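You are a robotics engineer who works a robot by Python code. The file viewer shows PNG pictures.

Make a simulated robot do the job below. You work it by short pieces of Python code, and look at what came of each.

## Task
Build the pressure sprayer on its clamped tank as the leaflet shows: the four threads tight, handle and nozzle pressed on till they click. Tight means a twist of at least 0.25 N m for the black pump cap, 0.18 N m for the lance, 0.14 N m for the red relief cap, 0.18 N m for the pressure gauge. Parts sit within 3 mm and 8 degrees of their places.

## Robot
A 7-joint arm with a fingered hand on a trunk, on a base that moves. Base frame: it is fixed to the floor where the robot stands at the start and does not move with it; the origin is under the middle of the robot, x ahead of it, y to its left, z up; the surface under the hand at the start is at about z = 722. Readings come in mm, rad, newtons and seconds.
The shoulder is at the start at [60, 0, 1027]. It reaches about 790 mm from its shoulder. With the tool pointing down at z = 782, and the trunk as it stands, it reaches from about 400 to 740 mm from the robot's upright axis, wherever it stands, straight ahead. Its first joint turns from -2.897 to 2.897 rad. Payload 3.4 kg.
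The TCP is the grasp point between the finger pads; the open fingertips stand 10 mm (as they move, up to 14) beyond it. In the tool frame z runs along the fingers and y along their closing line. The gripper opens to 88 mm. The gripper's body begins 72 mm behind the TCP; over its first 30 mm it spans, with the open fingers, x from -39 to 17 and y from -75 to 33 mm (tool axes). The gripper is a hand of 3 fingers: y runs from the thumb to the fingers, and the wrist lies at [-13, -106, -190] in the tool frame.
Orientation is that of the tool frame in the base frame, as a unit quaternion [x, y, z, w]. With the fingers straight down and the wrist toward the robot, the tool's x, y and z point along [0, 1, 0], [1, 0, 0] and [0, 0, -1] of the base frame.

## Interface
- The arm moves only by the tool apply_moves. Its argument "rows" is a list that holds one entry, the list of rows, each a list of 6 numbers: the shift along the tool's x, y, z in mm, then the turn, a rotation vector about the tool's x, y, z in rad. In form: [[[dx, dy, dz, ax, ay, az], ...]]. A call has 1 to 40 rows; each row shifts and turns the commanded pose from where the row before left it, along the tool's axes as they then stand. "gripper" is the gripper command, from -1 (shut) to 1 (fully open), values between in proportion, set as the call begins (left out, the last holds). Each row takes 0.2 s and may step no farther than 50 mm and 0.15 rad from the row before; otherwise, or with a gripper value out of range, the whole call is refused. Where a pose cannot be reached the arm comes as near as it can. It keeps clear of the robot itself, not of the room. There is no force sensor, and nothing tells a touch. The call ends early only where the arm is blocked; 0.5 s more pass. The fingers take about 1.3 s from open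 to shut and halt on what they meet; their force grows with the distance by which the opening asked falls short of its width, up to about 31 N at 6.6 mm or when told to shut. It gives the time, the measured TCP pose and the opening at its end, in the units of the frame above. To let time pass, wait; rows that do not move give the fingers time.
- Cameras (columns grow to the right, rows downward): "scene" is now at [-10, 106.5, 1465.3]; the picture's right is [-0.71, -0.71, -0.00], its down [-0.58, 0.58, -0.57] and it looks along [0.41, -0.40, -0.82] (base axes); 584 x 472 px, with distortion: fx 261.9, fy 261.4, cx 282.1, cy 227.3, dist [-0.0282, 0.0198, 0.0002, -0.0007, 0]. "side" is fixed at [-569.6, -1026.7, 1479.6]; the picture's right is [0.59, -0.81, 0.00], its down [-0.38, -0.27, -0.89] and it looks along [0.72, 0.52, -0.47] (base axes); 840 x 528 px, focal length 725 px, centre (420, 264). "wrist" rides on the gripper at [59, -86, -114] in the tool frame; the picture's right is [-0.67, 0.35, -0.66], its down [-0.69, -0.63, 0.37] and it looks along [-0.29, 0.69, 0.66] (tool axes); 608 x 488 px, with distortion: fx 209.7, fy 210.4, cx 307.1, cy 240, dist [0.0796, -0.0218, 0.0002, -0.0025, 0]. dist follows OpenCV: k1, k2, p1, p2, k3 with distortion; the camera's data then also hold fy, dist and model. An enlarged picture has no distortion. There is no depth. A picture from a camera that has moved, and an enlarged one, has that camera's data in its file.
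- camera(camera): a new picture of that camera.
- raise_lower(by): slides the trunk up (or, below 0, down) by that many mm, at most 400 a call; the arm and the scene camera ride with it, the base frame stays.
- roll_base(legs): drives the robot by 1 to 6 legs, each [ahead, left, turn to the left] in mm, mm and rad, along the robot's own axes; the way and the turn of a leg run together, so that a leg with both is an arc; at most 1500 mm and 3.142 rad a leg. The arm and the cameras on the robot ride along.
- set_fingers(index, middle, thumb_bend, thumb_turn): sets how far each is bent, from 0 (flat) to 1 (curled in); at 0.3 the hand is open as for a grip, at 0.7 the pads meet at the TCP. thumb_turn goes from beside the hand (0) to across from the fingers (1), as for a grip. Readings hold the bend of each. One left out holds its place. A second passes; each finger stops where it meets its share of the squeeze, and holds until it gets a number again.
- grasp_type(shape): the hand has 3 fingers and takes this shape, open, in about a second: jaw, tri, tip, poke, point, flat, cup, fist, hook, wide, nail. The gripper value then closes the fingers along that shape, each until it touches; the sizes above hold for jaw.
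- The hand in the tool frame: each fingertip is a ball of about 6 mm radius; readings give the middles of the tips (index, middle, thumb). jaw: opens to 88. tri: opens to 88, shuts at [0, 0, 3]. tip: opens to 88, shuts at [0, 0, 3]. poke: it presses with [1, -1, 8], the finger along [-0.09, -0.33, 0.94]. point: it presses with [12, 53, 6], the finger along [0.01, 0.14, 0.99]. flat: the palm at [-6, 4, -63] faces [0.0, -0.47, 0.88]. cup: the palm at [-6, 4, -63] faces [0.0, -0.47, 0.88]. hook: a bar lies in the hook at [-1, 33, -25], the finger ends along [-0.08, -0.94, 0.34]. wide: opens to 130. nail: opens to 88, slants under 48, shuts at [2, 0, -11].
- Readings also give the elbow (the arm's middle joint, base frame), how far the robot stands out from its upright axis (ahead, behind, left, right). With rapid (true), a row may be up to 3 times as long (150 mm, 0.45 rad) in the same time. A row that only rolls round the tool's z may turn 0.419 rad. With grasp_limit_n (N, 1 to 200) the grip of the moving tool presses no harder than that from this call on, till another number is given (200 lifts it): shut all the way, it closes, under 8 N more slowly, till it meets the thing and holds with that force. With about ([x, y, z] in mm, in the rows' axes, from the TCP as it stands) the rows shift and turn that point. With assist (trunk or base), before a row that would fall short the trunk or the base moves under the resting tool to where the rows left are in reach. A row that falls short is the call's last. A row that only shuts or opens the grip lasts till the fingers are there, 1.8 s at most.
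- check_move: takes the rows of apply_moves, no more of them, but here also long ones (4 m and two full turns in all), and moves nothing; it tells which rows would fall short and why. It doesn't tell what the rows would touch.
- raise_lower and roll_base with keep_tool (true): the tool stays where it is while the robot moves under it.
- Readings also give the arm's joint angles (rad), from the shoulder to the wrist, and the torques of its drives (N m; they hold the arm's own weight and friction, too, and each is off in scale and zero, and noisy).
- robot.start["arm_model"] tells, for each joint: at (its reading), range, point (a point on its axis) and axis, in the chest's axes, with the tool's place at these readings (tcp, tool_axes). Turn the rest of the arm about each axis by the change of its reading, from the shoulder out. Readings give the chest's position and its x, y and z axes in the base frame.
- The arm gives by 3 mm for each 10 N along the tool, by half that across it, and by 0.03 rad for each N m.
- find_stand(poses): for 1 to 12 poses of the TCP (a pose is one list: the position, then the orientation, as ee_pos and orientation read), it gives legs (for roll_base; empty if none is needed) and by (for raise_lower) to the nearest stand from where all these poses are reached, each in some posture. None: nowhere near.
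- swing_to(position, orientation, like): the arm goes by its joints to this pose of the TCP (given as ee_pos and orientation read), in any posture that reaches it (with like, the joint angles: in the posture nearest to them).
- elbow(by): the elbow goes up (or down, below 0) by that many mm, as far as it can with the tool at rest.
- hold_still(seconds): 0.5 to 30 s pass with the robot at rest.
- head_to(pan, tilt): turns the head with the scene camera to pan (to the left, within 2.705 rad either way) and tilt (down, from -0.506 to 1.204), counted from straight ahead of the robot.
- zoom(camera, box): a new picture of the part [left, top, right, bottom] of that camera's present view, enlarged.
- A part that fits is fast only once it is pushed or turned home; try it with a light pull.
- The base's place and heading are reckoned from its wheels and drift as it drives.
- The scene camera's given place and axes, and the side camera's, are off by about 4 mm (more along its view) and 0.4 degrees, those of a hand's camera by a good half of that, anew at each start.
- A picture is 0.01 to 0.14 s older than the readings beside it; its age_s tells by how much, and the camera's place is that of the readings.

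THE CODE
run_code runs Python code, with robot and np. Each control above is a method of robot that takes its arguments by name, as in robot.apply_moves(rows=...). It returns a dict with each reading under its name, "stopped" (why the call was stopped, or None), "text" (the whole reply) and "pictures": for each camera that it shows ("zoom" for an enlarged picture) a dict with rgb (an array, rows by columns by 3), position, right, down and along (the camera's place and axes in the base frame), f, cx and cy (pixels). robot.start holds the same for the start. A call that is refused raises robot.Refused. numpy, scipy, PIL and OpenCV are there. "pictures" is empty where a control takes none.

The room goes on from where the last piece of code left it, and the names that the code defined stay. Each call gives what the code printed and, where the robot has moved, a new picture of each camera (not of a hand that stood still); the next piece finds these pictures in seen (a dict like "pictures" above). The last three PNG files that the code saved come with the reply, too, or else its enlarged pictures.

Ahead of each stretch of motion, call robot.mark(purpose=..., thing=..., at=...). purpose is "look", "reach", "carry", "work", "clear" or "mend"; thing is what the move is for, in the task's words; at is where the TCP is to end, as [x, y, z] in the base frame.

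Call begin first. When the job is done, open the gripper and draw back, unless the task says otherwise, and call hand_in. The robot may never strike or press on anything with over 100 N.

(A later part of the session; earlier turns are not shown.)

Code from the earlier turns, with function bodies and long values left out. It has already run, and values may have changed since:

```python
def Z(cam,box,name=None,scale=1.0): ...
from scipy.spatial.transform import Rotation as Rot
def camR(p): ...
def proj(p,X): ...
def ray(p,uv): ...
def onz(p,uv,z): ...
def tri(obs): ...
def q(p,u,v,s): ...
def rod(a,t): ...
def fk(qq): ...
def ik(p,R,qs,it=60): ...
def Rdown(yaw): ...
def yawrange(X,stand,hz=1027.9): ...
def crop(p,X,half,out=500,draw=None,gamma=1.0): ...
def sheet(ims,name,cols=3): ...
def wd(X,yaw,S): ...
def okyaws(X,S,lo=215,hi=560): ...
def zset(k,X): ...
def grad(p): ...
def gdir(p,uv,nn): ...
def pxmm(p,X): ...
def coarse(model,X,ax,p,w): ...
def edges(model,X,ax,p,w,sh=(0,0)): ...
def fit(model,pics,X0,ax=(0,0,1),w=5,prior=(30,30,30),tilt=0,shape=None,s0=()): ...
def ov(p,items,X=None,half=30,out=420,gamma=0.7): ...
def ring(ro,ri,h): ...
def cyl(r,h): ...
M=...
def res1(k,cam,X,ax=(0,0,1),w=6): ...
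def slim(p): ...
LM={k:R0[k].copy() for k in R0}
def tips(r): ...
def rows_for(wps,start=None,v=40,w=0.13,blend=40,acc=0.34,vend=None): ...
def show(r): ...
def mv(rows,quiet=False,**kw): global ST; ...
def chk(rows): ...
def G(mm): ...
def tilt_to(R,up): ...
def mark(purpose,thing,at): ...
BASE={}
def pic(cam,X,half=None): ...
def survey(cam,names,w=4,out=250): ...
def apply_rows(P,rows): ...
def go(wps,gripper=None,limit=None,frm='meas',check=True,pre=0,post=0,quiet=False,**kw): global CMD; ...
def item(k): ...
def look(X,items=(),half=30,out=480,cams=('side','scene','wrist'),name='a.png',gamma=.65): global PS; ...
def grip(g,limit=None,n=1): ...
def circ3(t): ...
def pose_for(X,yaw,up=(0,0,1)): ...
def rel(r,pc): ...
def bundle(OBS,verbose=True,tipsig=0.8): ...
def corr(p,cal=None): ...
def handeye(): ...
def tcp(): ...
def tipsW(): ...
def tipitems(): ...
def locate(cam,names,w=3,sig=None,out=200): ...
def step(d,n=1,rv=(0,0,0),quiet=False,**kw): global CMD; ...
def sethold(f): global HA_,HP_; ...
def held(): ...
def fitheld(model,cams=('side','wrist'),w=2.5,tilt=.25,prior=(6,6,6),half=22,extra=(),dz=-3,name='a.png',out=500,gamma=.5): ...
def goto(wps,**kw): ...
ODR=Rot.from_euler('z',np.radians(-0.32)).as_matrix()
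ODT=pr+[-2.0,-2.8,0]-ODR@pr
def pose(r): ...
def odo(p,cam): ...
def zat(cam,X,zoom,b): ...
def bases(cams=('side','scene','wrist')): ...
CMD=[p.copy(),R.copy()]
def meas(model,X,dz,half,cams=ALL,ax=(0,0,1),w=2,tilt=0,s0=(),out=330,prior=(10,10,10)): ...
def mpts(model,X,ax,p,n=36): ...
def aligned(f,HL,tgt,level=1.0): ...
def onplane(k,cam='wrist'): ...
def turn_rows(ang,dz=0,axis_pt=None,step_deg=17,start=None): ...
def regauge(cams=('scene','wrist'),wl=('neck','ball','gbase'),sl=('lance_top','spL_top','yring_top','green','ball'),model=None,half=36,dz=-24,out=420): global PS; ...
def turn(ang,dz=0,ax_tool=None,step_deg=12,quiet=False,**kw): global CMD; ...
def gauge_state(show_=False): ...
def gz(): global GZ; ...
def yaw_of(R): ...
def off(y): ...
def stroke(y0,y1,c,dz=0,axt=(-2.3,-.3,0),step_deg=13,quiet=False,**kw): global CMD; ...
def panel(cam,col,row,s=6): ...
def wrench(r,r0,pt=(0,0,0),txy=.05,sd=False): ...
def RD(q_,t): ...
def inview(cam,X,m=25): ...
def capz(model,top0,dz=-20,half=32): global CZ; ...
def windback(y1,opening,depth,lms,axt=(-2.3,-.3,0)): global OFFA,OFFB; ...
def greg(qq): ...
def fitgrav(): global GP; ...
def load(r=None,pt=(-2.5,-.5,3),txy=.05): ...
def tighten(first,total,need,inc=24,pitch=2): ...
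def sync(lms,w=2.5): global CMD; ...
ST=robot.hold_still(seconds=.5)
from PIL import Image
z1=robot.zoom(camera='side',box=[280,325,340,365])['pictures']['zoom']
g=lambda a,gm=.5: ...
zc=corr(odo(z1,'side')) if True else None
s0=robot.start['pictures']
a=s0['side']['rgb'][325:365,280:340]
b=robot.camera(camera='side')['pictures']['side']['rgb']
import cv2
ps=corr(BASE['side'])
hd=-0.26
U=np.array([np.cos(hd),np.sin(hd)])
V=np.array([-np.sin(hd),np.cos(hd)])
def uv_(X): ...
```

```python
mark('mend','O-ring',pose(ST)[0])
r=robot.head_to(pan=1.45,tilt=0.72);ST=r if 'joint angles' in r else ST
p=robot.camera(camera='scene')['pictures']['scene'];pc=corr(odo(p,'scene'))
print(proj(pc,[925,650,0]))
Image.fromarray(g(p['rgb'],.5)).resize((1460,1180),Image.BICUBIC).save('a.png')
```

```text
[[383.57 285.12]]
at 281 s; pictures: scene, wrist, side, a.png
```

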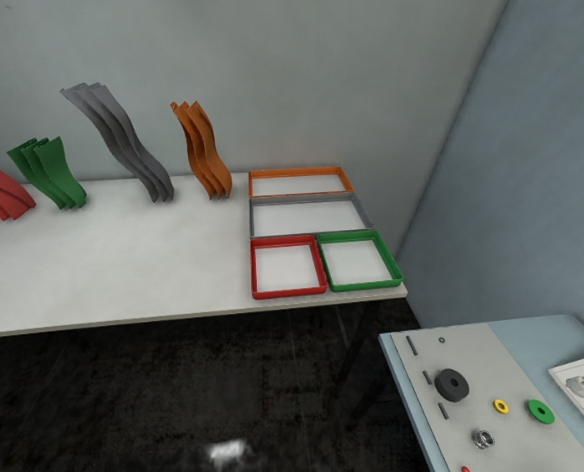

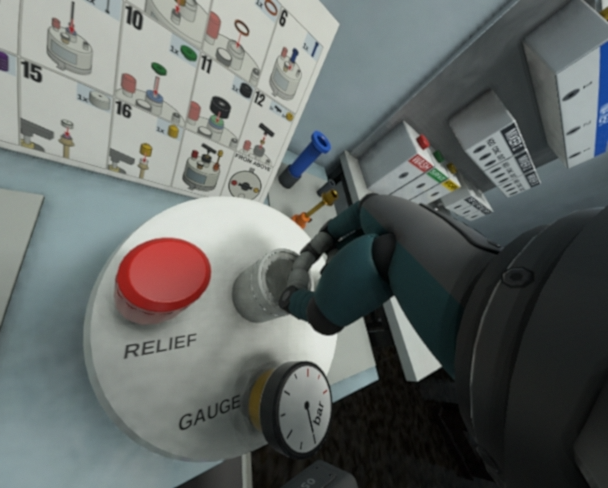

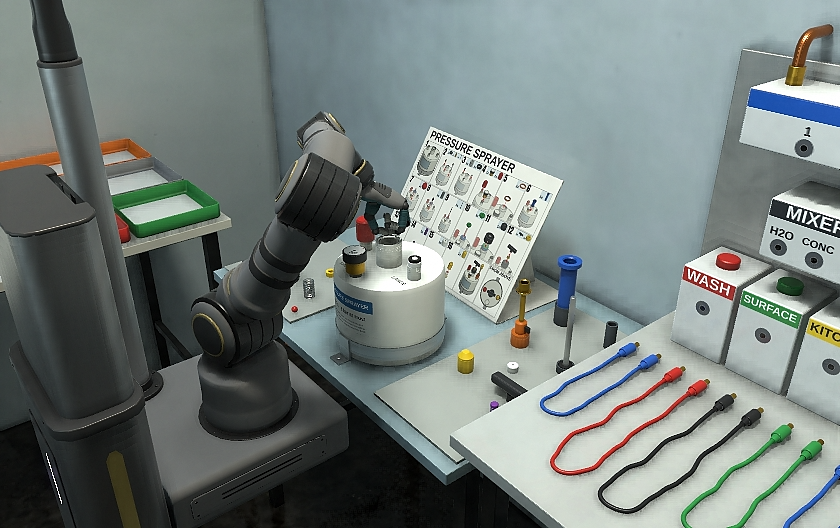

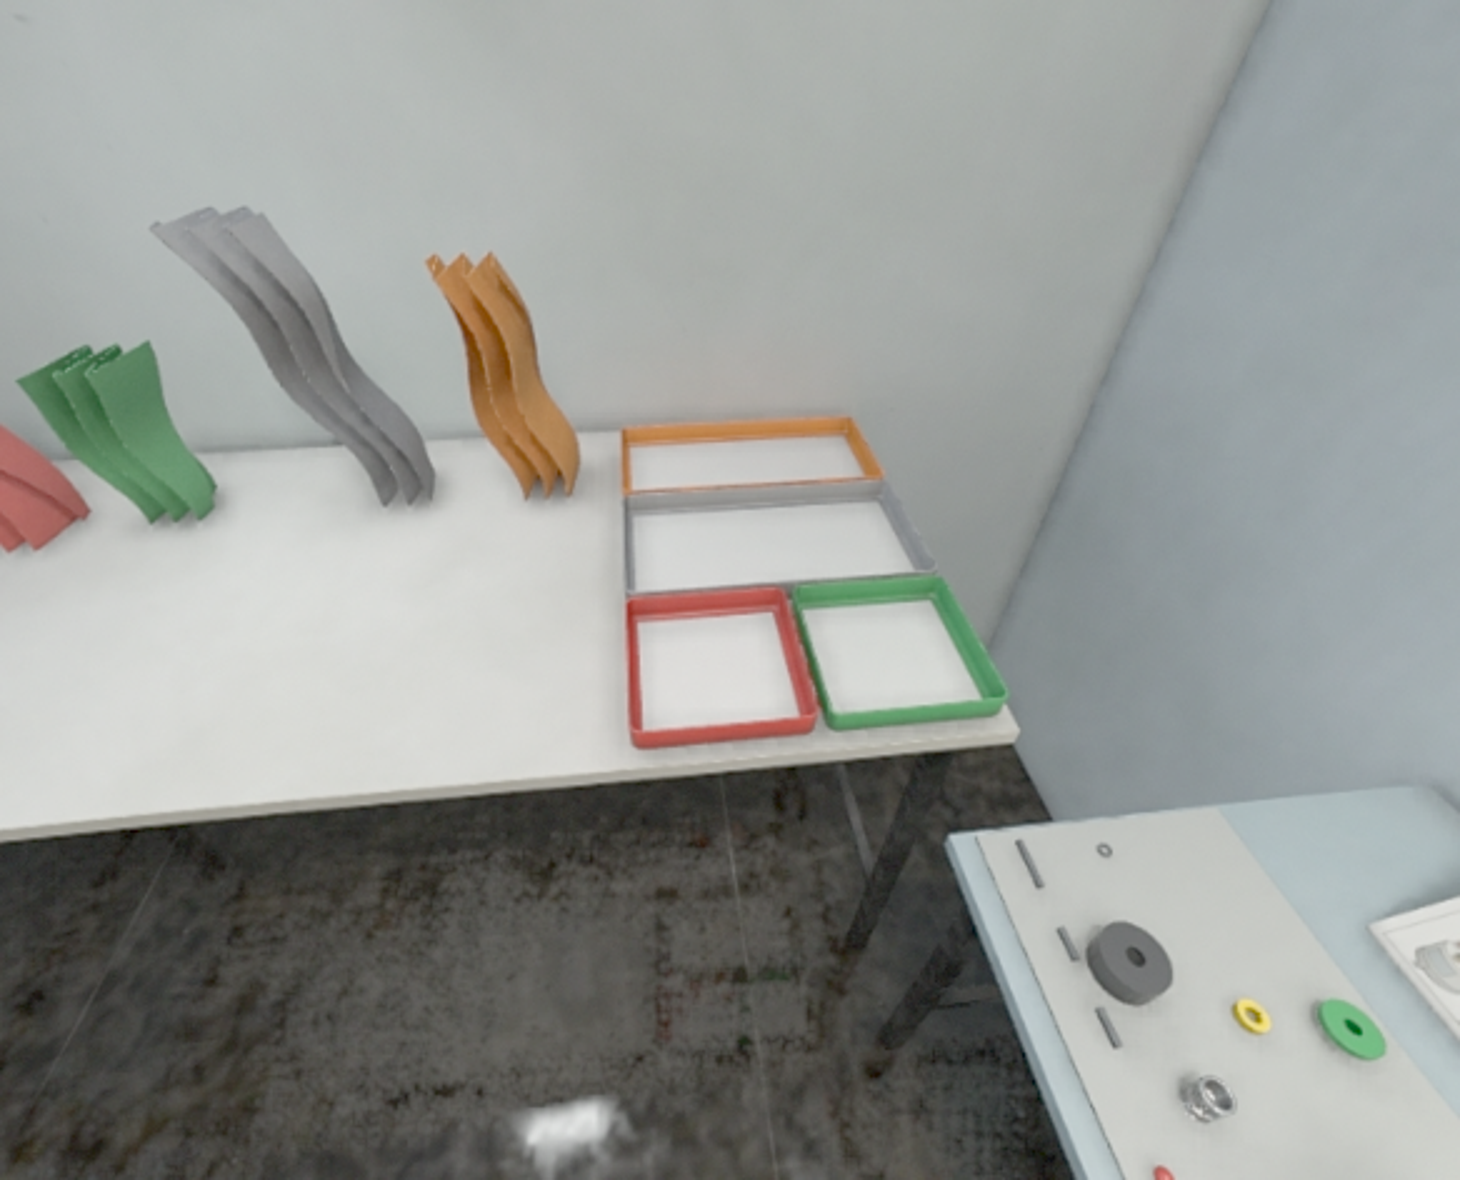

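```python
RING=np.array([933.,637,0])
def toodo(p,R):return np.r_[ODR.T@(np.array(p,float)-ODT),Rot.from_matrix(ODR.T@R).as_quat()].tolist()
for yaw in (0,35,70):
  for lean in (0,30):
    R=Rdown(yaw);R=R@Rot.from_euler('x',-lean,degrees=True).as_matrix()
    try:
        r=robot.find_stand(poses=[toodo(RING+[0,0,8],R)]);print(yaw,lean,R[:,2].round(2),r['text'][:300])
    except Exception as e:print(yaw,lean,'ERR',e)
for n,px,z in [('tray leg',(855/2.5,948/2.5),0),('work leg',(888/2.5,1045/2.5),0),('tray corner',(1018/2.5,735/2.5),811),('tray edge',(5/2.5,830/2.5),811),('work corner',(948/2.5,835/2.5),722),('wall floor',(1018/2.5,750/2.5),0),('wall floor',(1052/2.5,815/2.5),0)]:
    X=onz(pc,px,z);print(n,X,uv_(X))
```

```text
0 0 [ 0.  0. -1.] legs: None
by: None
0 30 [ 0.5   0.   -0.87] legs: None
by: None
35 0 [ 0.  0. -1.] legs: None
by: None
35 30 [ 0.41  0.29 -0.87] legs: None
by: None
70 0 [ 0.  0. -1.] legs: None
by: None
70 30 [ 0.17  0.47 -0.87] legs: None
by: None
tray leg [383.41 271.75   0.  ] [301. 361.   0.]
work leg [354.52 114.73   0.  ] [313. 202.   0.]
tray corner [387.76 199.33 811.  ] [323. 292. 811.]
tray edge [-541.2   462.61  811.  ] [-642.  308.  811.]
work corner [301.17 166.03 722.  ] [248. 238. 722.]
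wall floor [989.3  504.86   0.  ] [826. 742.   0.]
wall floor [941.95 341.46   0.  ] [823. 572.   0.]
at 281 s; pictures: scene, wrist, side
```

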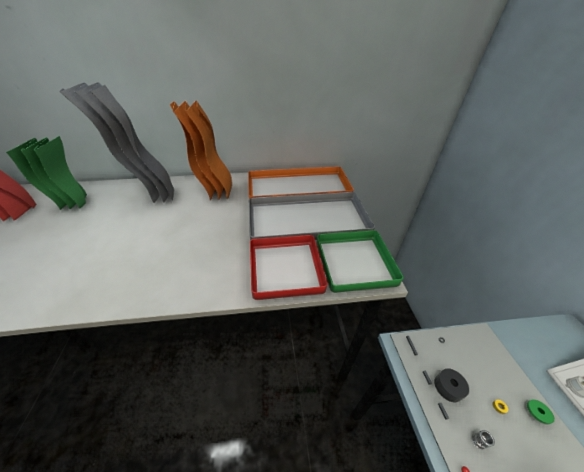

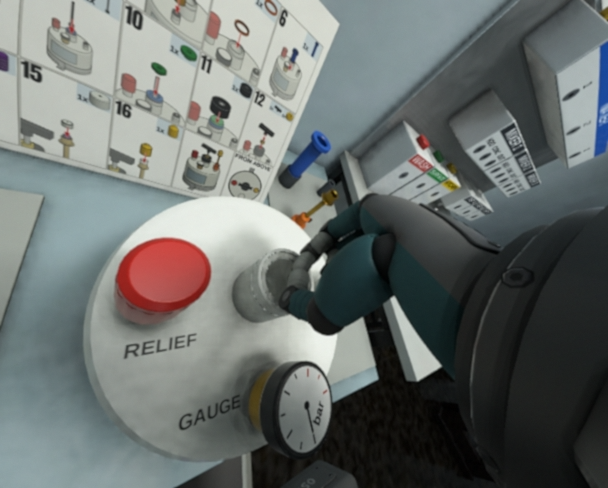

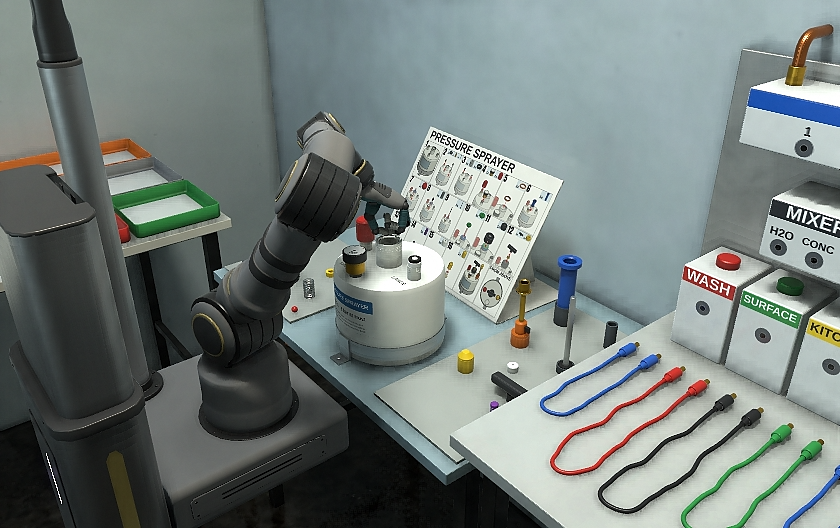

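```python
def rayp(p,uv):
    a=onz(p,uv,0);b=p['position'];d=a-b;return b,d/np.linalg.norm(d)
Rb=Rot.from_euler('z',-0.26).as_matrix();Cb=np.array([-71,-290,0.])
torob=lambda X:np.round(Rb.T@(X-Cb),0)
for z in (650,670,690,710):print(z,'arm flange',torob(onz(ps,(248,408),z)),'mast flange right edge',torob(onz(ps,(163,383),z)),'plat FR',torob(onz(ps,(347,412),z)),'plat FL',torob(onz(ps,(268,345),z)))
for z in (150,200,250,300,350):print(z,'base corner',onz(ps,(207,468),z).round(),onz(ps,(310,527),z).round(),onz(ps,(143,512),z).round())
for z in (1100,1150,1200,1250):print(z,'column top',[torob(onz(ps,q,z)) for q in[(95,213),(50,165),(15,233)]])
# brace of the left table: in the plane u=300
for px in[(160/1,325),(190,358)]:
    b,d=rayp(ps,px);t=(300-b[:2]@U)/(d[:2]@U);print('brace',uv_(b+t*d))
am=robot.start['arm_model'];P=np.array(am['point']);print([np.linalg.norm(P[i]-P[1]) for i in range(7)],np.linalg.norm(P[5]-P[3]),np.linalg.norm(np.array(am['tcp'])-P[5]))
```

```text
650 arm flange [116. 145. 650.] mast flange right edge [ 27. 311. 650.] plat FR [247.  24. 650.] plat FL [241. 300. 650.]
670 arm flange [106. 121. 670.] mast flange right edge [ 19. 283. 670.] plat FR [234.   3. 670.] plat FL [228. 272. 670.]
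690 arm flange [ 96.  97. 690.] mast flange right edge [ 11. 256. 690.] plat FR [221. -18. 690.] plat FL [215. 245. 690.]
710 arm flange [ 86.  73. 710.] mast flange right edge [  4. 228. 710.] plat FR [207. -39. 710.] plat FL [202. 217. 710.]
150 base corner [244. 235. 150.] [ 259. -112.  150.] [ 58. 242. 150.]
200 base corner [214. 188. 200.] [ 227. -147.  200.] [ 34. 194. 200.]
250 base corner [183. 140. 250.] [ 196. -181.  250.] [ 11. 146. 250.]
300 base corner [152.  93. 300.] [ 165. -216.  300.] [-13.  98. 300.]
350 base corner [121.  45. 350.] [ 134. -250.  350.] [-37.  51. 350.]
1100 column top [array([ -76.,   91., 1100.]), array([ -70.,  319., 1100.]), array([-171.,   91., 1100.])]
1150 column top [array([-105.,  -32., 1150.]), array([-100.,  166., 1150.]), array([-187.,  -32., 1150.])]
1200 column top [array([-134., -155., 1200.]), array([-129.,   13., 1200.]), array([-204., -155., 1200.])]
1250 column top [array([-162., -278., 1250.]), array([-159., -140., 1250.]), array([-220., -278., 1250.])]
brace [300. 875. 244.]
brace [300. 648. 241.]
[np.float64(153.50003257328643), np.float64(0.0), np.float64(78.12310797708959), np.float64(262.5827298205272), np.float64(309.2650319709618), np.float64(420.98071214724314), np.float64(401.89637968013596)] 312.5345580891816 217.74273811082656
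at 281 s; pictures: none, as the robot has not moved
```

```python
from scipy.optimize import minimize
RG=np.array(am['range'])
def maxreach(tip,az=-55,zc=526):
    d=np.array([np.cos(np.radians(az)),np.sin(np.radians(az)),0]);n=np.array([-d[1],d[0],0]);best=None
    def T(q):p,R,_,_=fk(q);return p+R@tip-[61,0,0]
    rng=np.random.default_rng(0)
    for k in range(12):
        q=np.array([np.radians(-az),1.9,0,.2,0,0,0])+rng.normal(0,.3,7)*[.3,.3,2,.3,4,1,6];q=np.clip(q,RG[:,0]+.03,RG[:,1]-.03)
        o=minimize(lambda q:-T(q)@d/100,q,method='SLSQP',bounds=[(a+.02,b-.02) for a,b in RG],constraints=[dict(type='eq',fun=lambda q:np.array([T(q)[2]+zc-3,T(q)@n])/100)])
        if o.success and(best is None or o.fun<best.fun):best=o
    p,R,P,A=fk(best.x);return -best.fun*100,best.x,R
for L in (0,120,143,178,230,250):
    D,q,R=maxreach(np.array([-2,0,L]));print(L,round(D),q.round(2),R[:,2].round(2),R[:,1].round(2))
print(fk(np.array([0,0,0,0.035,0,0,0]))[2].round(), fk(np.zeros(7))[0])
ims=[]
for k,dz,h in [('barrel',-65,80),('rod',-75,85)]:
    p=pic('side',LM[k]+[0,0,dz],h);ims.append(crop(p,LM[k]+[0,0,dz],h,600,gamma=.7))
p=pic('side',LM['rod']+[0,0,-135],25);ims.append(crop(p,LM['rod']+[0,0,-135],25,600,gamma=.6))
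sheet(ims,'a.png')
```

```text
0 591 [ 0.96  2.04  0.    0.43 -0.25  0.04  2.98] [ 0.72 -0.62 -0.31] [-0.4   0.   -0.92]
120 735 [ 0.96  2.04  0.01  0.27 -1.22  0.26 -2.91] [ 0.73 -0.54 -0.43] [-0.67 -0.41 -0.62]
143 762 [ 0.98  2.04  0.1   0.24 -1.25  0.29 -2.92] [ 0.71 -0.57 -0.41] [-0.67 -0.37 -0.65]
178 802 [ 1.04  2.04  0.58  0.24 -1.59  0.35 -2.91] [ 0.69 -0.62 -0.37] [-0.62 -0.25 -0.74]
230 862 [ 1.08  2.04  0.92  0.24 -1.29  0.36 -2.93] [ 0.59 -0.75 -0.3 ] [-0.26  0.18 -0.95]
250 884 [ 1.09  2.04  1.02  0.24 -1.33  0.37 -2.93] [ 0.58 -0.76 -0.29] [-0.2   0.21 -0.96]
[[  61.    0. -153.]
 [  61.    0.    0.]
 [  61.    0.   78.]
 [  96.    0.  261.]
 [  65.    0.  361.]
 [  72.    0.  572.]
 [  75.    0.  642.]] [ 91.37  12.8  786.61]
at 281 s; pictures: a.png
```

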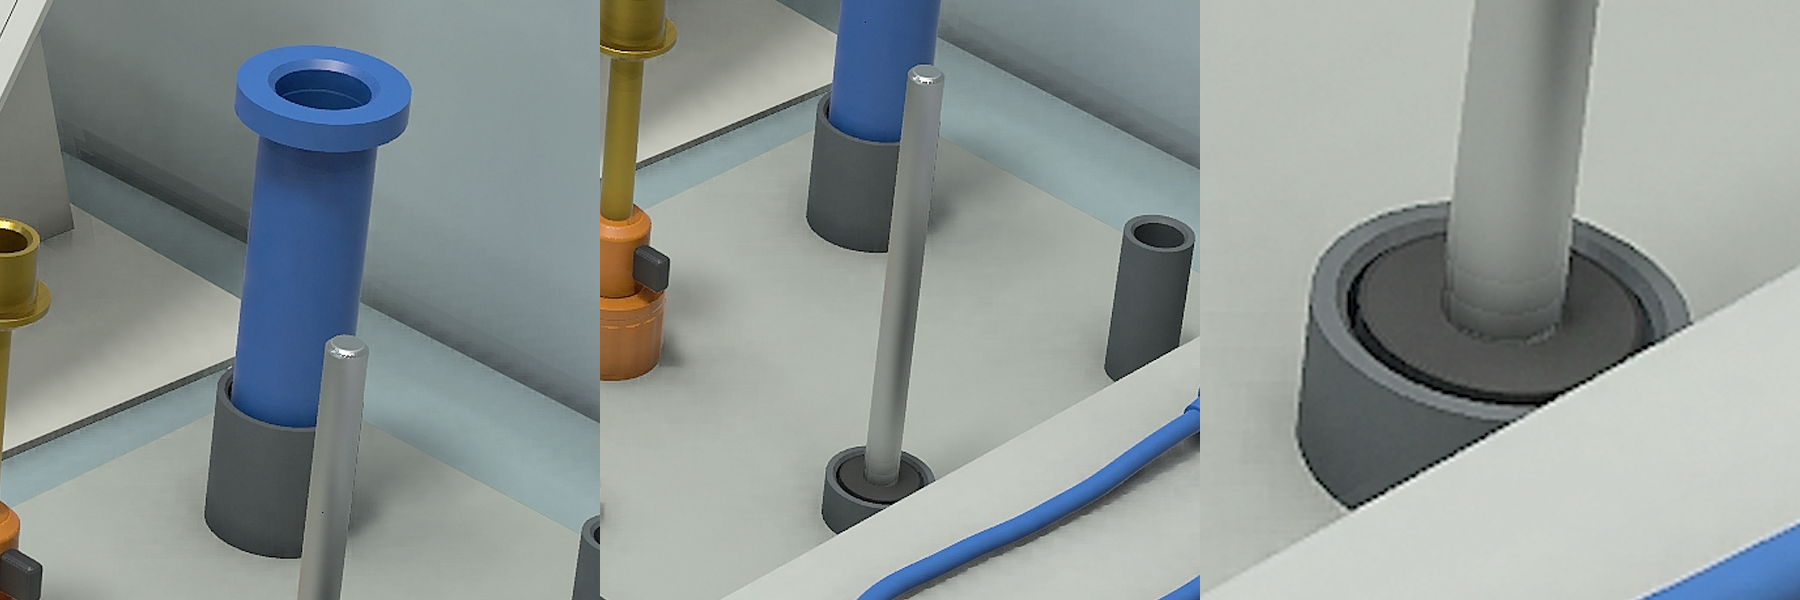

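```python
a=s0['side']['rgb'][380:528,60:360]
Image.fromarray(cv2.resize(g(a,.55),None,fx=5,fy=5,interpolation=cv2.INTER_CUBIC)).save('a.png')
Image.fromarray(cv2.resize(g(s0['scene']['rgb'],.5),None,fx=2,fy=2,interpolation=cv2.INTER_CUBIC)).save('b.png')
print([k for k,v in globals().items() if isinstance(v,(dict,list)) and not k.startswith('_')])
print(p['position'] if 0 else '',torob(pc['position']),torob(corr(BASE['scene'])['position']))
```

```text
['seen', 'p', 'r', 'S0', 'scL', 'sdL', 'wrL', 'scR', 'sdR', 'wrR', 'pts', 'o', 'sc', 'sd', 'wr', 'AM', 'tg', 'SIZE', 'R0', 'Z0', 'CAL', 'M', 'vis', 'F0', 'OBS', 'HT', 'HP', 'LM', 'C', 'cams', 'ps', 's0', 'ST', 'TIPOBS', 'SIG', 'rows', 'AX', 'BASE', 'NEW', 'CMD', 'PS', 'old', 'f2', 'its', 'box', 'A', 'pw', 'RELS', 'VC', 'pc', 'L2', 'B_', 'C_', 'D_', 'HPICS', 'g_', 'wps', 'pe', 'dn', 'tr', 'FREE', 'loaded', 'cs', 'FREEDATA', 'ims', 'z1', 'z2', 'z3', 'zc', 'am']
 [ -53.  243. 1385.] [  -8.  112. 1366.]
at 281 s; pictures: a.png, b.png
```

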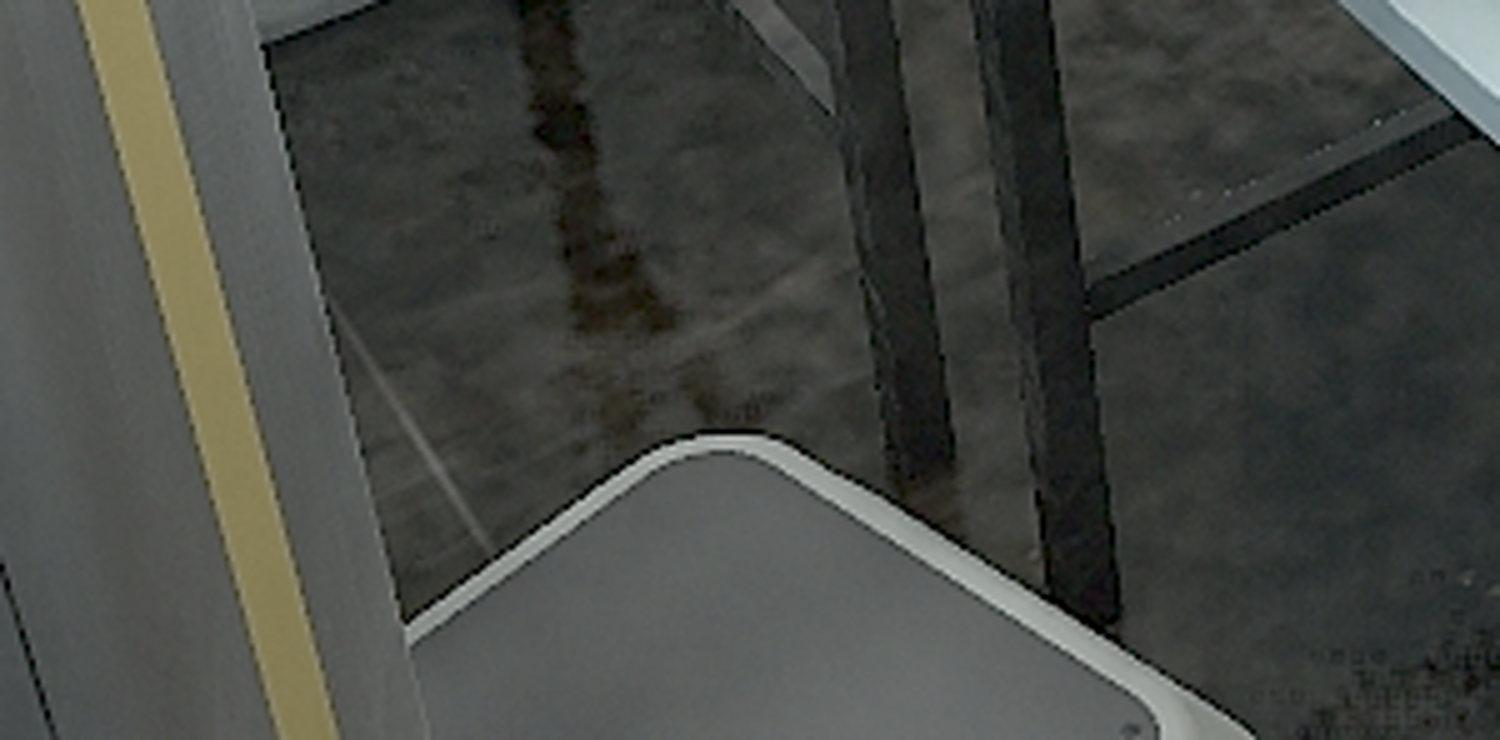

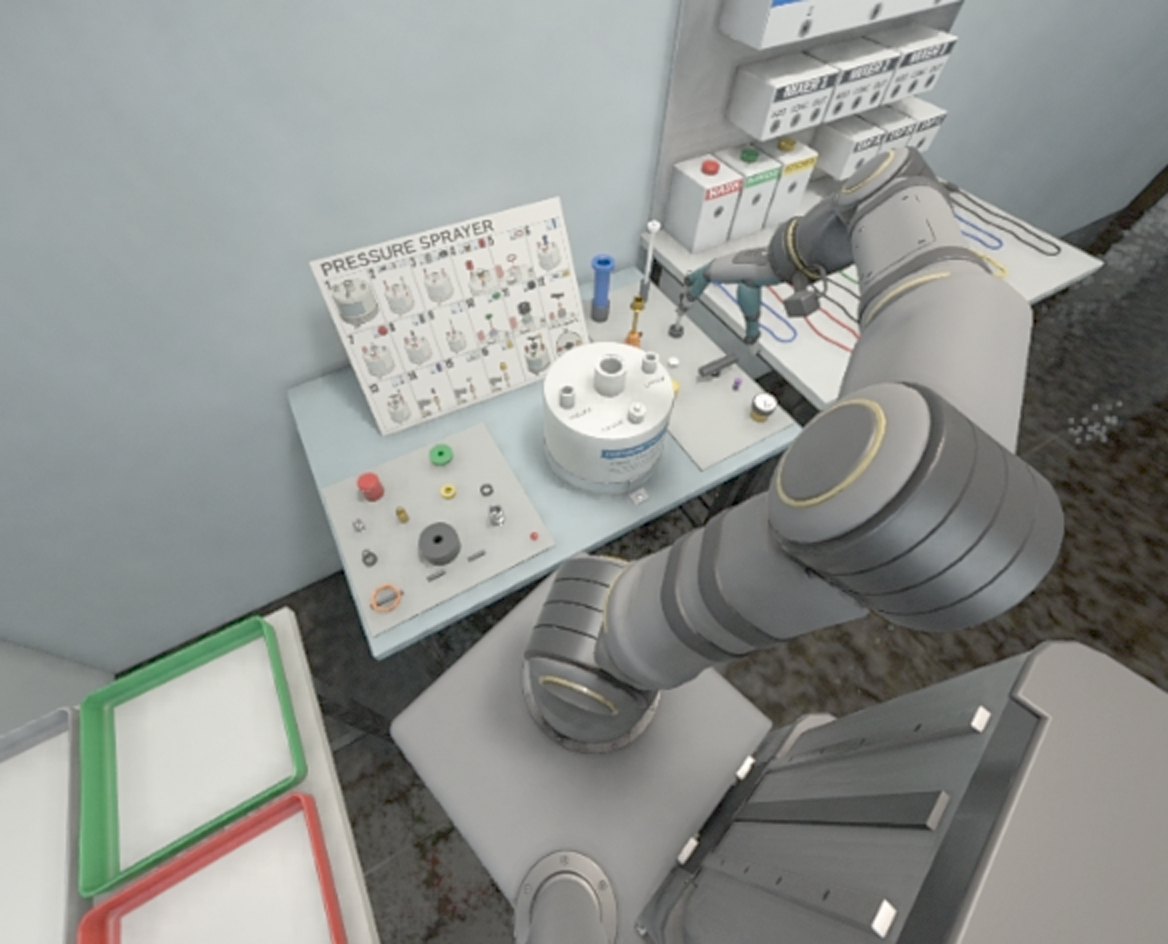

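```python
r=robot.head_to(pan=1.2,tilt=1.2);ST=r if 'joint angles' in r else ST
p=robot.camera(camera='scene')['pictures']['scene'];pc2=corr(odo(p,'scene'));print(torob(pc2['position']),ST['stands out'])
im=cv2.resize(g(p['rgb'],.5),None,fx=2.5,fy=2.5,interpolation=cv2.INTER_CUBIC)
for z,col in((0,(0,255,0)),(250,(255,0,0))):
    for x in range(-300,301,100):
        for y in (100,150,200,250):
            q=proj(pc2,Cb+Rb@np.array([x,y,z]))[0]*2.5+.75;cv2.circle(im,(int(q[0]),int(q[1])),2,col,-1)
Image.fromarray(im).save('a.png')
```

```text
[ -43.  212. 1351.] [424.0, 270.0, 262.0, 272.0]
at 283 s; pictures: scene, wrist, side, a.png
```

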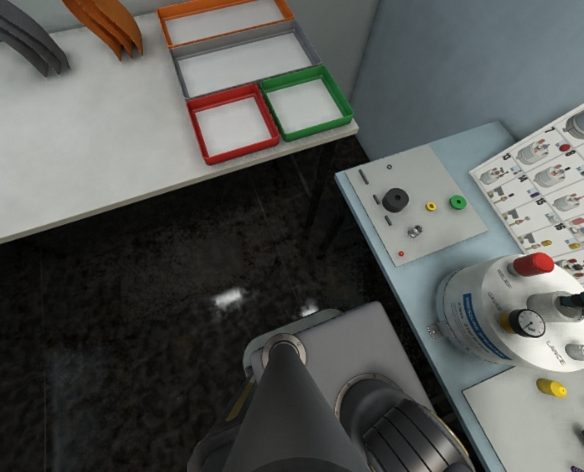

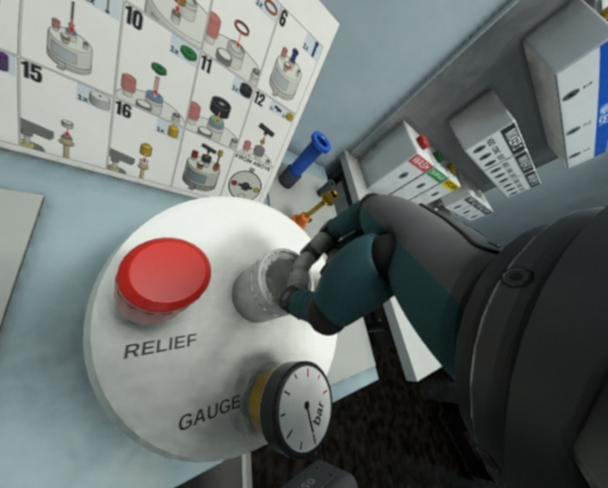

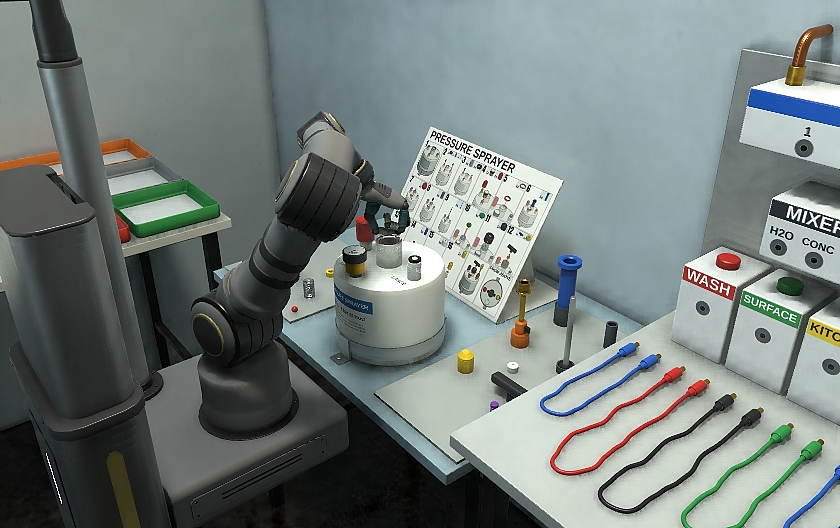

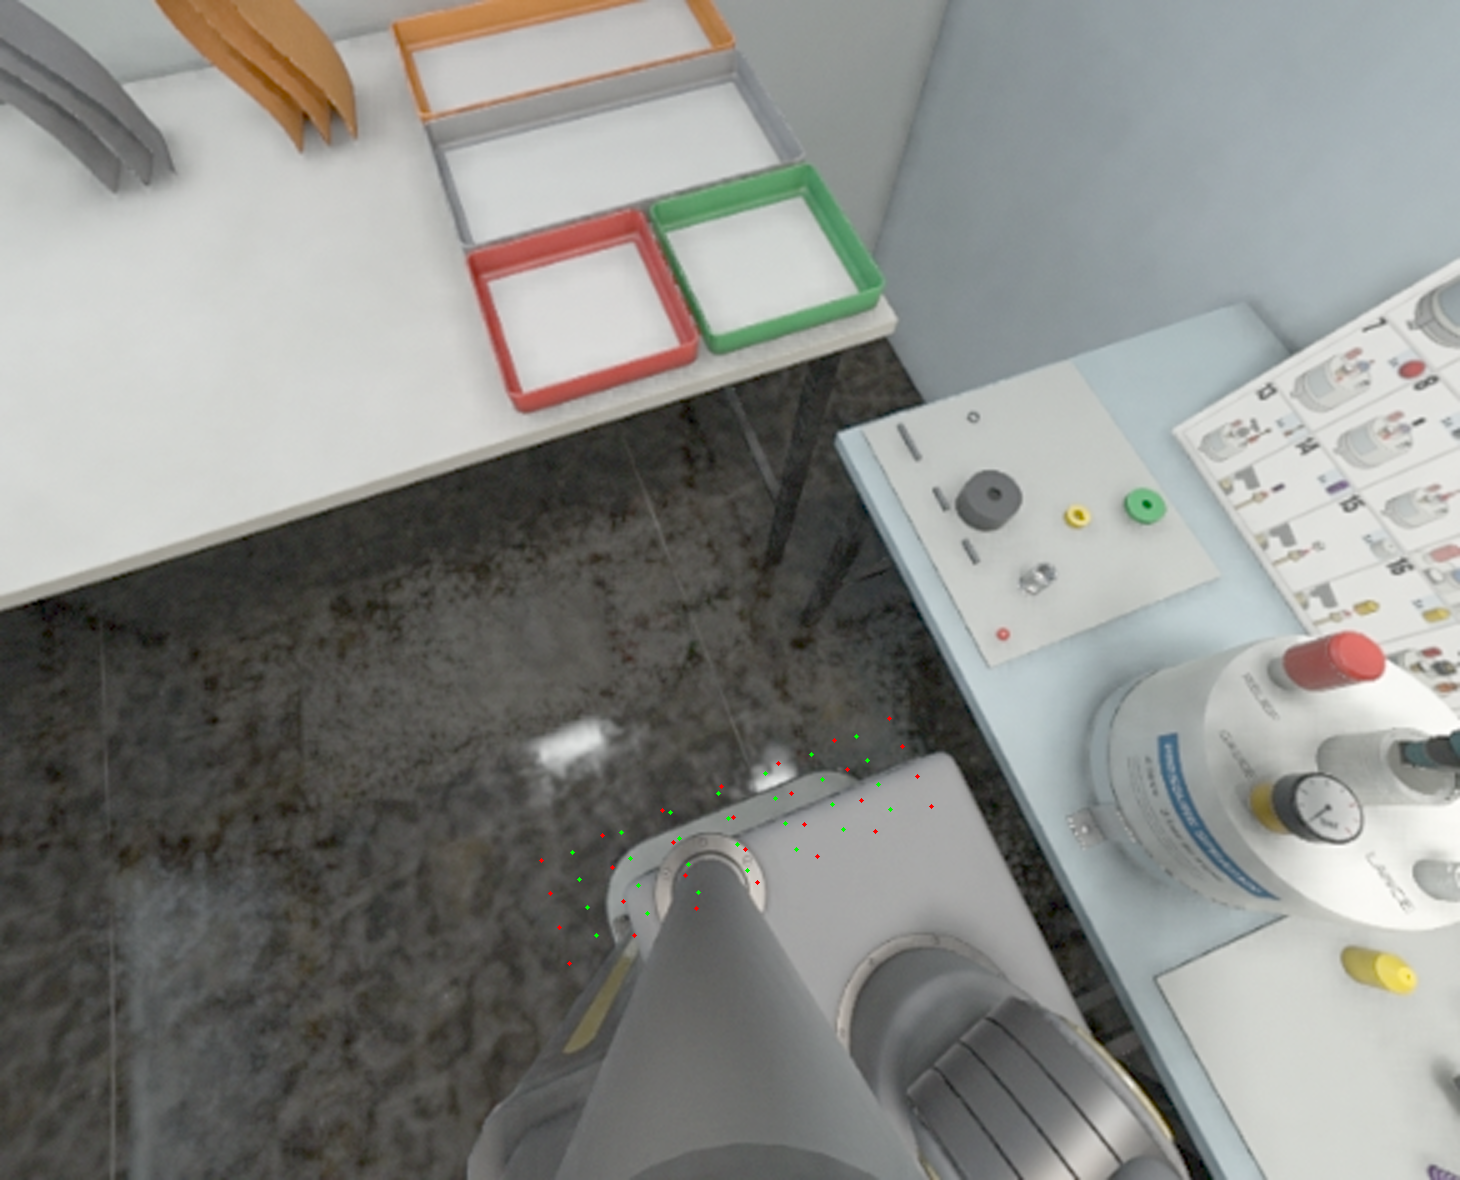

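```python
print(ODR,ODT)
Q_=np.c_[np.r_[U,0],np.r_[V,0],[0,0,1]]      # table axes (u,v,z) -> world
W=lambda u,v,z:Q_@np.array([u,v,z],float)
for k in LM:
    if k in('barrel','rod','lance_top','nozzle','disc','filter','neck','dip','matR_corner'):print(k,uv_(LM[k]))
print('mast',torob(onz(pc2,(710/2.5,885/2.5),770)),'base edge',[torob(onz(pc2,(a/2.5,b/2.5),100)) for a,b in[(825,772),(720,806),(630,848),(608,895)]])
for n,px,z in[('canister FL',(672,342),802),('canister FR',(722,363),802),('nb corner',(450,436),802),('nb edge',(672,312),802)]:print(n,uv_(onz(ps,px,z)))
def Rtool(z,y):
    z=np.array(z,float);z/=np.linalg.norm(z);y=np.array(y,float);y-=z*(y@z);y/=np.linalg.norm(y);return Q_@np.c_[np.cross(y,z),y,z]
def solve(p,R,base,qs):
    u,v,h,zc=base;Rc=Q_@Rot.from_euler('z',h,degrees=True).as_matrix();c=W(u,v,zc)
    q,ok=ik(Rc.T@(p-c),Rc.T@R,qs,200);P=fk(q)[2];return q,ok,[Q_.T@(c+Rc@P[i]) for i in(3,5)]
b=np.radians(50);q=ST['joint angles'];B0=(5,-296,0,1078)
for n,p,R in[('rod',LM['rod']+[0,0,-7],Rdown(-30)),('rod up',LM['barrel']+[0,0,150],Rdown(-30)),('pick',LM['barrel']+[0,0,-36],Rtool((np.sin(b),0,-np.cos(b)),(0,1,0))),('lift',LM['barrel']+[0,0,60],Rtool((np.sin(b),0,-np.cos(b)),(0,1,0))),('mid',W(450,-450,930),Rtool((0,0,-1),(0,1,0))),('lay',W(335,-440,745),Rtool((-np.cos(b),0,-np.sin(b)),(0,1,0)))]:
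    q,ok,P=solve(p,R,B0,q);print(n,ok,q.round(2),np.round(P).tolist())
```

```text
[[ 1.    0.01  0.  ]
 [-0.01  1.   -0.  ]
 [-0.    0.    1.  ]] [ 1.53 -1.46  0.  ]
filter [ 380. -508.  749.]
disc [ 490. -443.  738.]
nozzle [ 429. -388.  764.]
lance_top [ 561. -392.  856.]
barrel [ 681. -393.  860.]
dip [ 679. -503.  910.]
rod [ 559. -502.  876.]
matR_corner [ 264. -338.  730.]
neck [ 393. -220.  925.]
mast [-57. 164. 770.] base edge [array([193., 209., 100.]), array([ -8., 224., 100.]), array([-182.,  216.,  100.]), array([-242.,  159.,  100.])]
canister FL [ 675. -625.  802.]
canister FR [ 685. -710.  802.]
nb corner [ 235. -566.  802.]
nb edge [ 758. -570.  802.]
rod True [ 1.31  1.22  1.23  1.69 -1.72  0.69  0.81] [[160.0, -528.0, 1157.0], [454.0, -486.0, 1059.0]]
rod up True [ 0.73  1.16  1.36  1.04 -1.48  1.06  0.63] [[269.0, -432.0, 1175.0], [576.0, -378.0, 1199.0]]
pick True [ 0.58  1.28  0.34  1.01 -2.15 -0.82  0.03] [[289.0, -428.0, 1121.0], [544.0, -499.0, 955.0]]
lift True [ 0.59  1.03  0.32  1.13 -2.17 -0.87  0.18] [[272.0, -420.0, 1184.0], [544.0, -499.0, 1051.0]]
mid True [ 0.58  0.69  0.    1.44 -2.61 -1.42  0.8 ] [[227.0, -402.0, 1256.0], [463.0, -556.0, 1120.0]]
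lay True [ 0.37  1.34 -0.29  1.2  -2.64 -1.58  0.98] [[306.0, -399.0, 1106.0], [467.0, -546.0, 882.0]]
at 283 s; pictures: none, as the robot has not moved
```

```python
def trunk(by,**kw):
    global ST,CMD
    z0=ST['chest position'][2];ST=robot.raise_lower(by=by,**kw);show(ST)
    if not kw.get('keep_tool'):CMD=[CMD[0]+[0,0,ST['chest position'][2]-z0],CMD[1]]
mark('mend','O-ring',LM['rod']+[0,0,22])
trunk(150)
ST=robot.grasp_type(shape='jaw')
ST=robot.head_to(pan=-0.45,tilt=0.9)
R=Rdown(-30);p=LM['rod']+[0,0,20]-R@np.array([-2.2,.5,0])
go([(p+[-10,40,110],R),(p,R)],frm='cmd',gripper=G(24),limit=12,blend=[60,0],vend=.2,post=1)
sync(['barrel','lance_top','nozzle','disc','filter','red_in'])
f,ims=meas(M['rod'],LM['rod'],-55,75,cams=('side','wrist'),tilt=.03)
f2,im2=meas(M['barrelfull'],LM['barrel'],-30,50,cams=('side','wrist'),tilt=.03)
p,R=tcp();print('rod in tool',R.T@(f['X']-p));sheet(ims+im2,'a.png',4)
```

```text
t 285.0 pos [ 322.98 -315.76 1078.  ] yaw -54.7 z-axis [0.035, 0.041, -0.999] gap 0.0 stopped None 
  tips [[3.1, 2.2, -10.7], [-7.1, -2.7, -46.1], [1.8, -6.2, -12.0]] q [1.318, 0.682, 2.149, 2.194, -1.199, 1.494, 1.852] 
  tq [0.26, -2.3, 3.61, -4.22, -0.38, 0.15, 0.03] chest z 1079.8
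t 291.8 pos [ 411.44 -627.46  893.8 ] yaw -30.2 z-axis [-0.002, -0.001, -1.0] gap 22.9 stopped None 
  tips [[4.4, 17.9, 2.9], [-9.6, 17.7, 3.6], [-0.4, -17.1, 2.9]] q [1.358, 1.318, 1.395, 1.691, -1.77, 0.846, 0.75] 
  tq [-0.43, -11.14, 6.95, -0.97, -0.15, -0.3, 0.11] chest z 1077.3
  rows 15 meas-goal [-0.89 -1.04 -1.96] [-0.06  0.1  -0.16] meas-cmd [-0.89 -1.04 -1.96] [-0.06  0.1  -0.16]
locate wrist [ 0.02 -0.    0.54] [-0.16 -0.04  0.05] {'barrel': 0.07, 'lance_top': 0.07, 'disc': 0.05}
sync [-0.26 -1.41 -2.13] [-0.12  0.   -0.04] vs reading [ 0.63 -0.37 -0.16]
[ 411.71 -628.66  875.92] [-0.0008, -0.0005, 1.0] [] inl 0.88
[ 557.39 -554.94  859.63] [0.0097, 0.0021, 1.0] [] inl 0.78
rod in tool [-0.86  0.09 17.72]
at 292 s; pictures: scene, wrist, side, a.png
```

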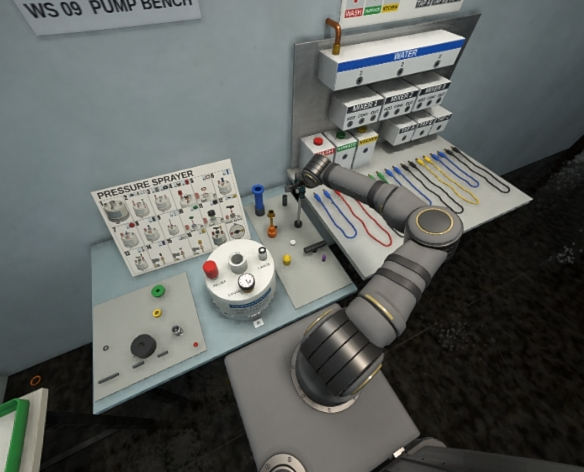

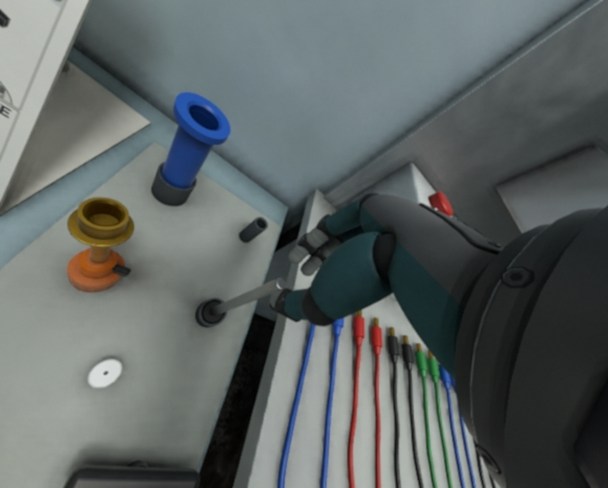

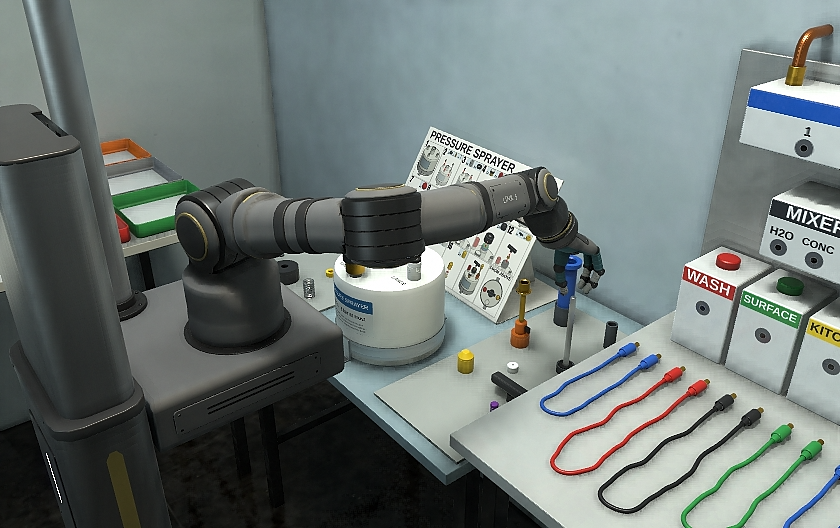

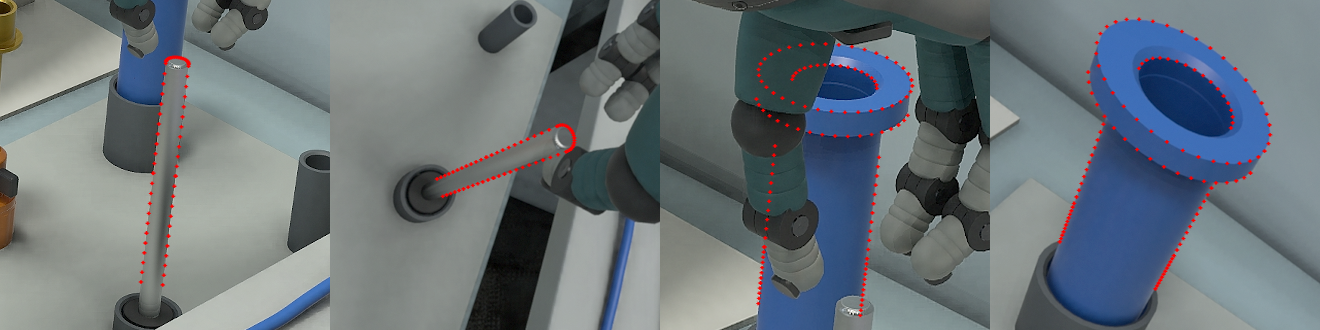

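```python
locate('scene',['barrel','lance_top','nozzle','disc','red_in','neck','green','yring_top','cap_top','ball','spL_top'])
pr=pic('scene',RING,None);c=onz(corr(BASE['scene']),(35.5,381.5),3);print(c,uv_(c))
pr=pic('scene',c);f=fit(M['oring'],[pr],np.r_[c[:2],4.9],w=8,prior=(30,30,.01));f=fit(M['oring'],[pr],f['X'],w=2,prior=(30,30,.01));print(f['X'],uv_(f['X']),f['inl'])
RING=f['X'].copy();pq=pic('side',RING)
sheet([ov(pr,f,RING,70,600,.55),ov(pq,f,RING,70,600,.55)],'a.png')
```

```text
locate scene [ 0.36  0.48 -0.11] [ 0.01  0.02 -0.  ] {'barrel': 0.19, 'lance_top': 0.11, 'nozzle': 0.2, 'disc': 0.05, 'red_in': 0.16, 'neck': 0.1, 'green': 0.15, 'yring_top': 0.08, 'cap_top': 0.07, 'ball': 0.13, 'spL_top': 0.02}
[930.21 642.31   3.  ] [734. 860.   3.]
[935.5  641.52   4.9 ] [739. 860.   5.] 0.8928571428571429
at 292 s; pictures: a.png
```

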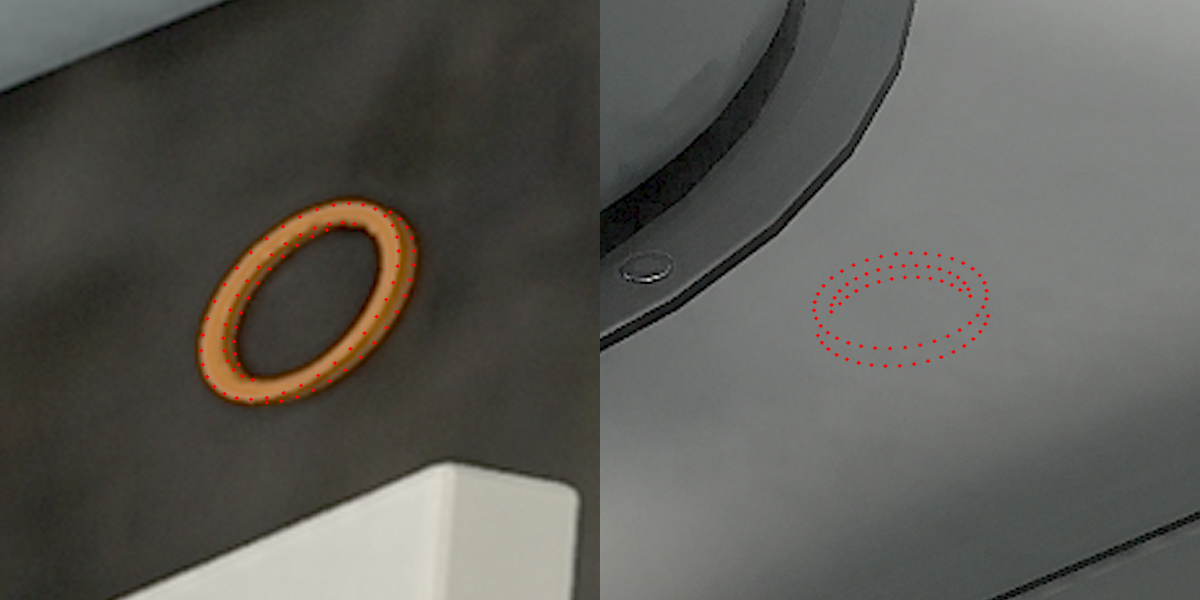

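```python
R=CMD[1];step(R@np.array([1.3,-.4,0])+[0,0,-15],2,quiet=True);step([0,0,-9.7],2,quiet=True)
grip(-1,limit=14)
step([0,0,24],3,quiet=True)
bases();locate('wrist',['barrel','lance_top','disc'])
HP_=np.array([-2.2,.5,-7]);HA_=np.array([0,0,-1.])
M['rodheld']=[('s',5,-30,-75),('s',5,-75,-130)]
X,a=held();PS={c:pic(c,X+[0,0,-75],85) for c in('side','wrist')}
f=fitheld(M['rodheld'],tilt=.1,prior=(6,6,.01),half=85,dz=-75,out=600)
print(ST['finger_gap'],load())
```

```text
t 295.2 pos [ 411.95 -625.06  868.8 ] yaw -30.1 z-axis [-0.001, -0.003, -1.0] gap 4.9 stopped None 
  tips [[5.3, 3.9, 3.8], [-9.5, 7.9, 2.7], [-0.3, -11.7, 1.4]] q [1.344, 1.34, 1.342, 1.696, -1.826, 0.806, 0.796] 
  tq [-0.02, -10.84, 6.71, -1.15, -0.18, -0.36, 0.07] chest z 1077.3
locate wrist [ 0.02 -0.02 -0.81] [-0.17 -0.02  0.11] {'barrel': 0.07, 'lance_top': 0.11, 'disc': 0.1}
in hand [-2.44 -0.04 -7.  ] [-0.002, -0.029, -1.0] inl 0.73
world [ 411.75 -627.11  900.73] [-0.026, 0.013, 1.0]
3.6 [ 0.39  0.31 -1.05 -0.01  0.   -0.03]
at 296 s; pictures: scene, wrist, side, a.png
```

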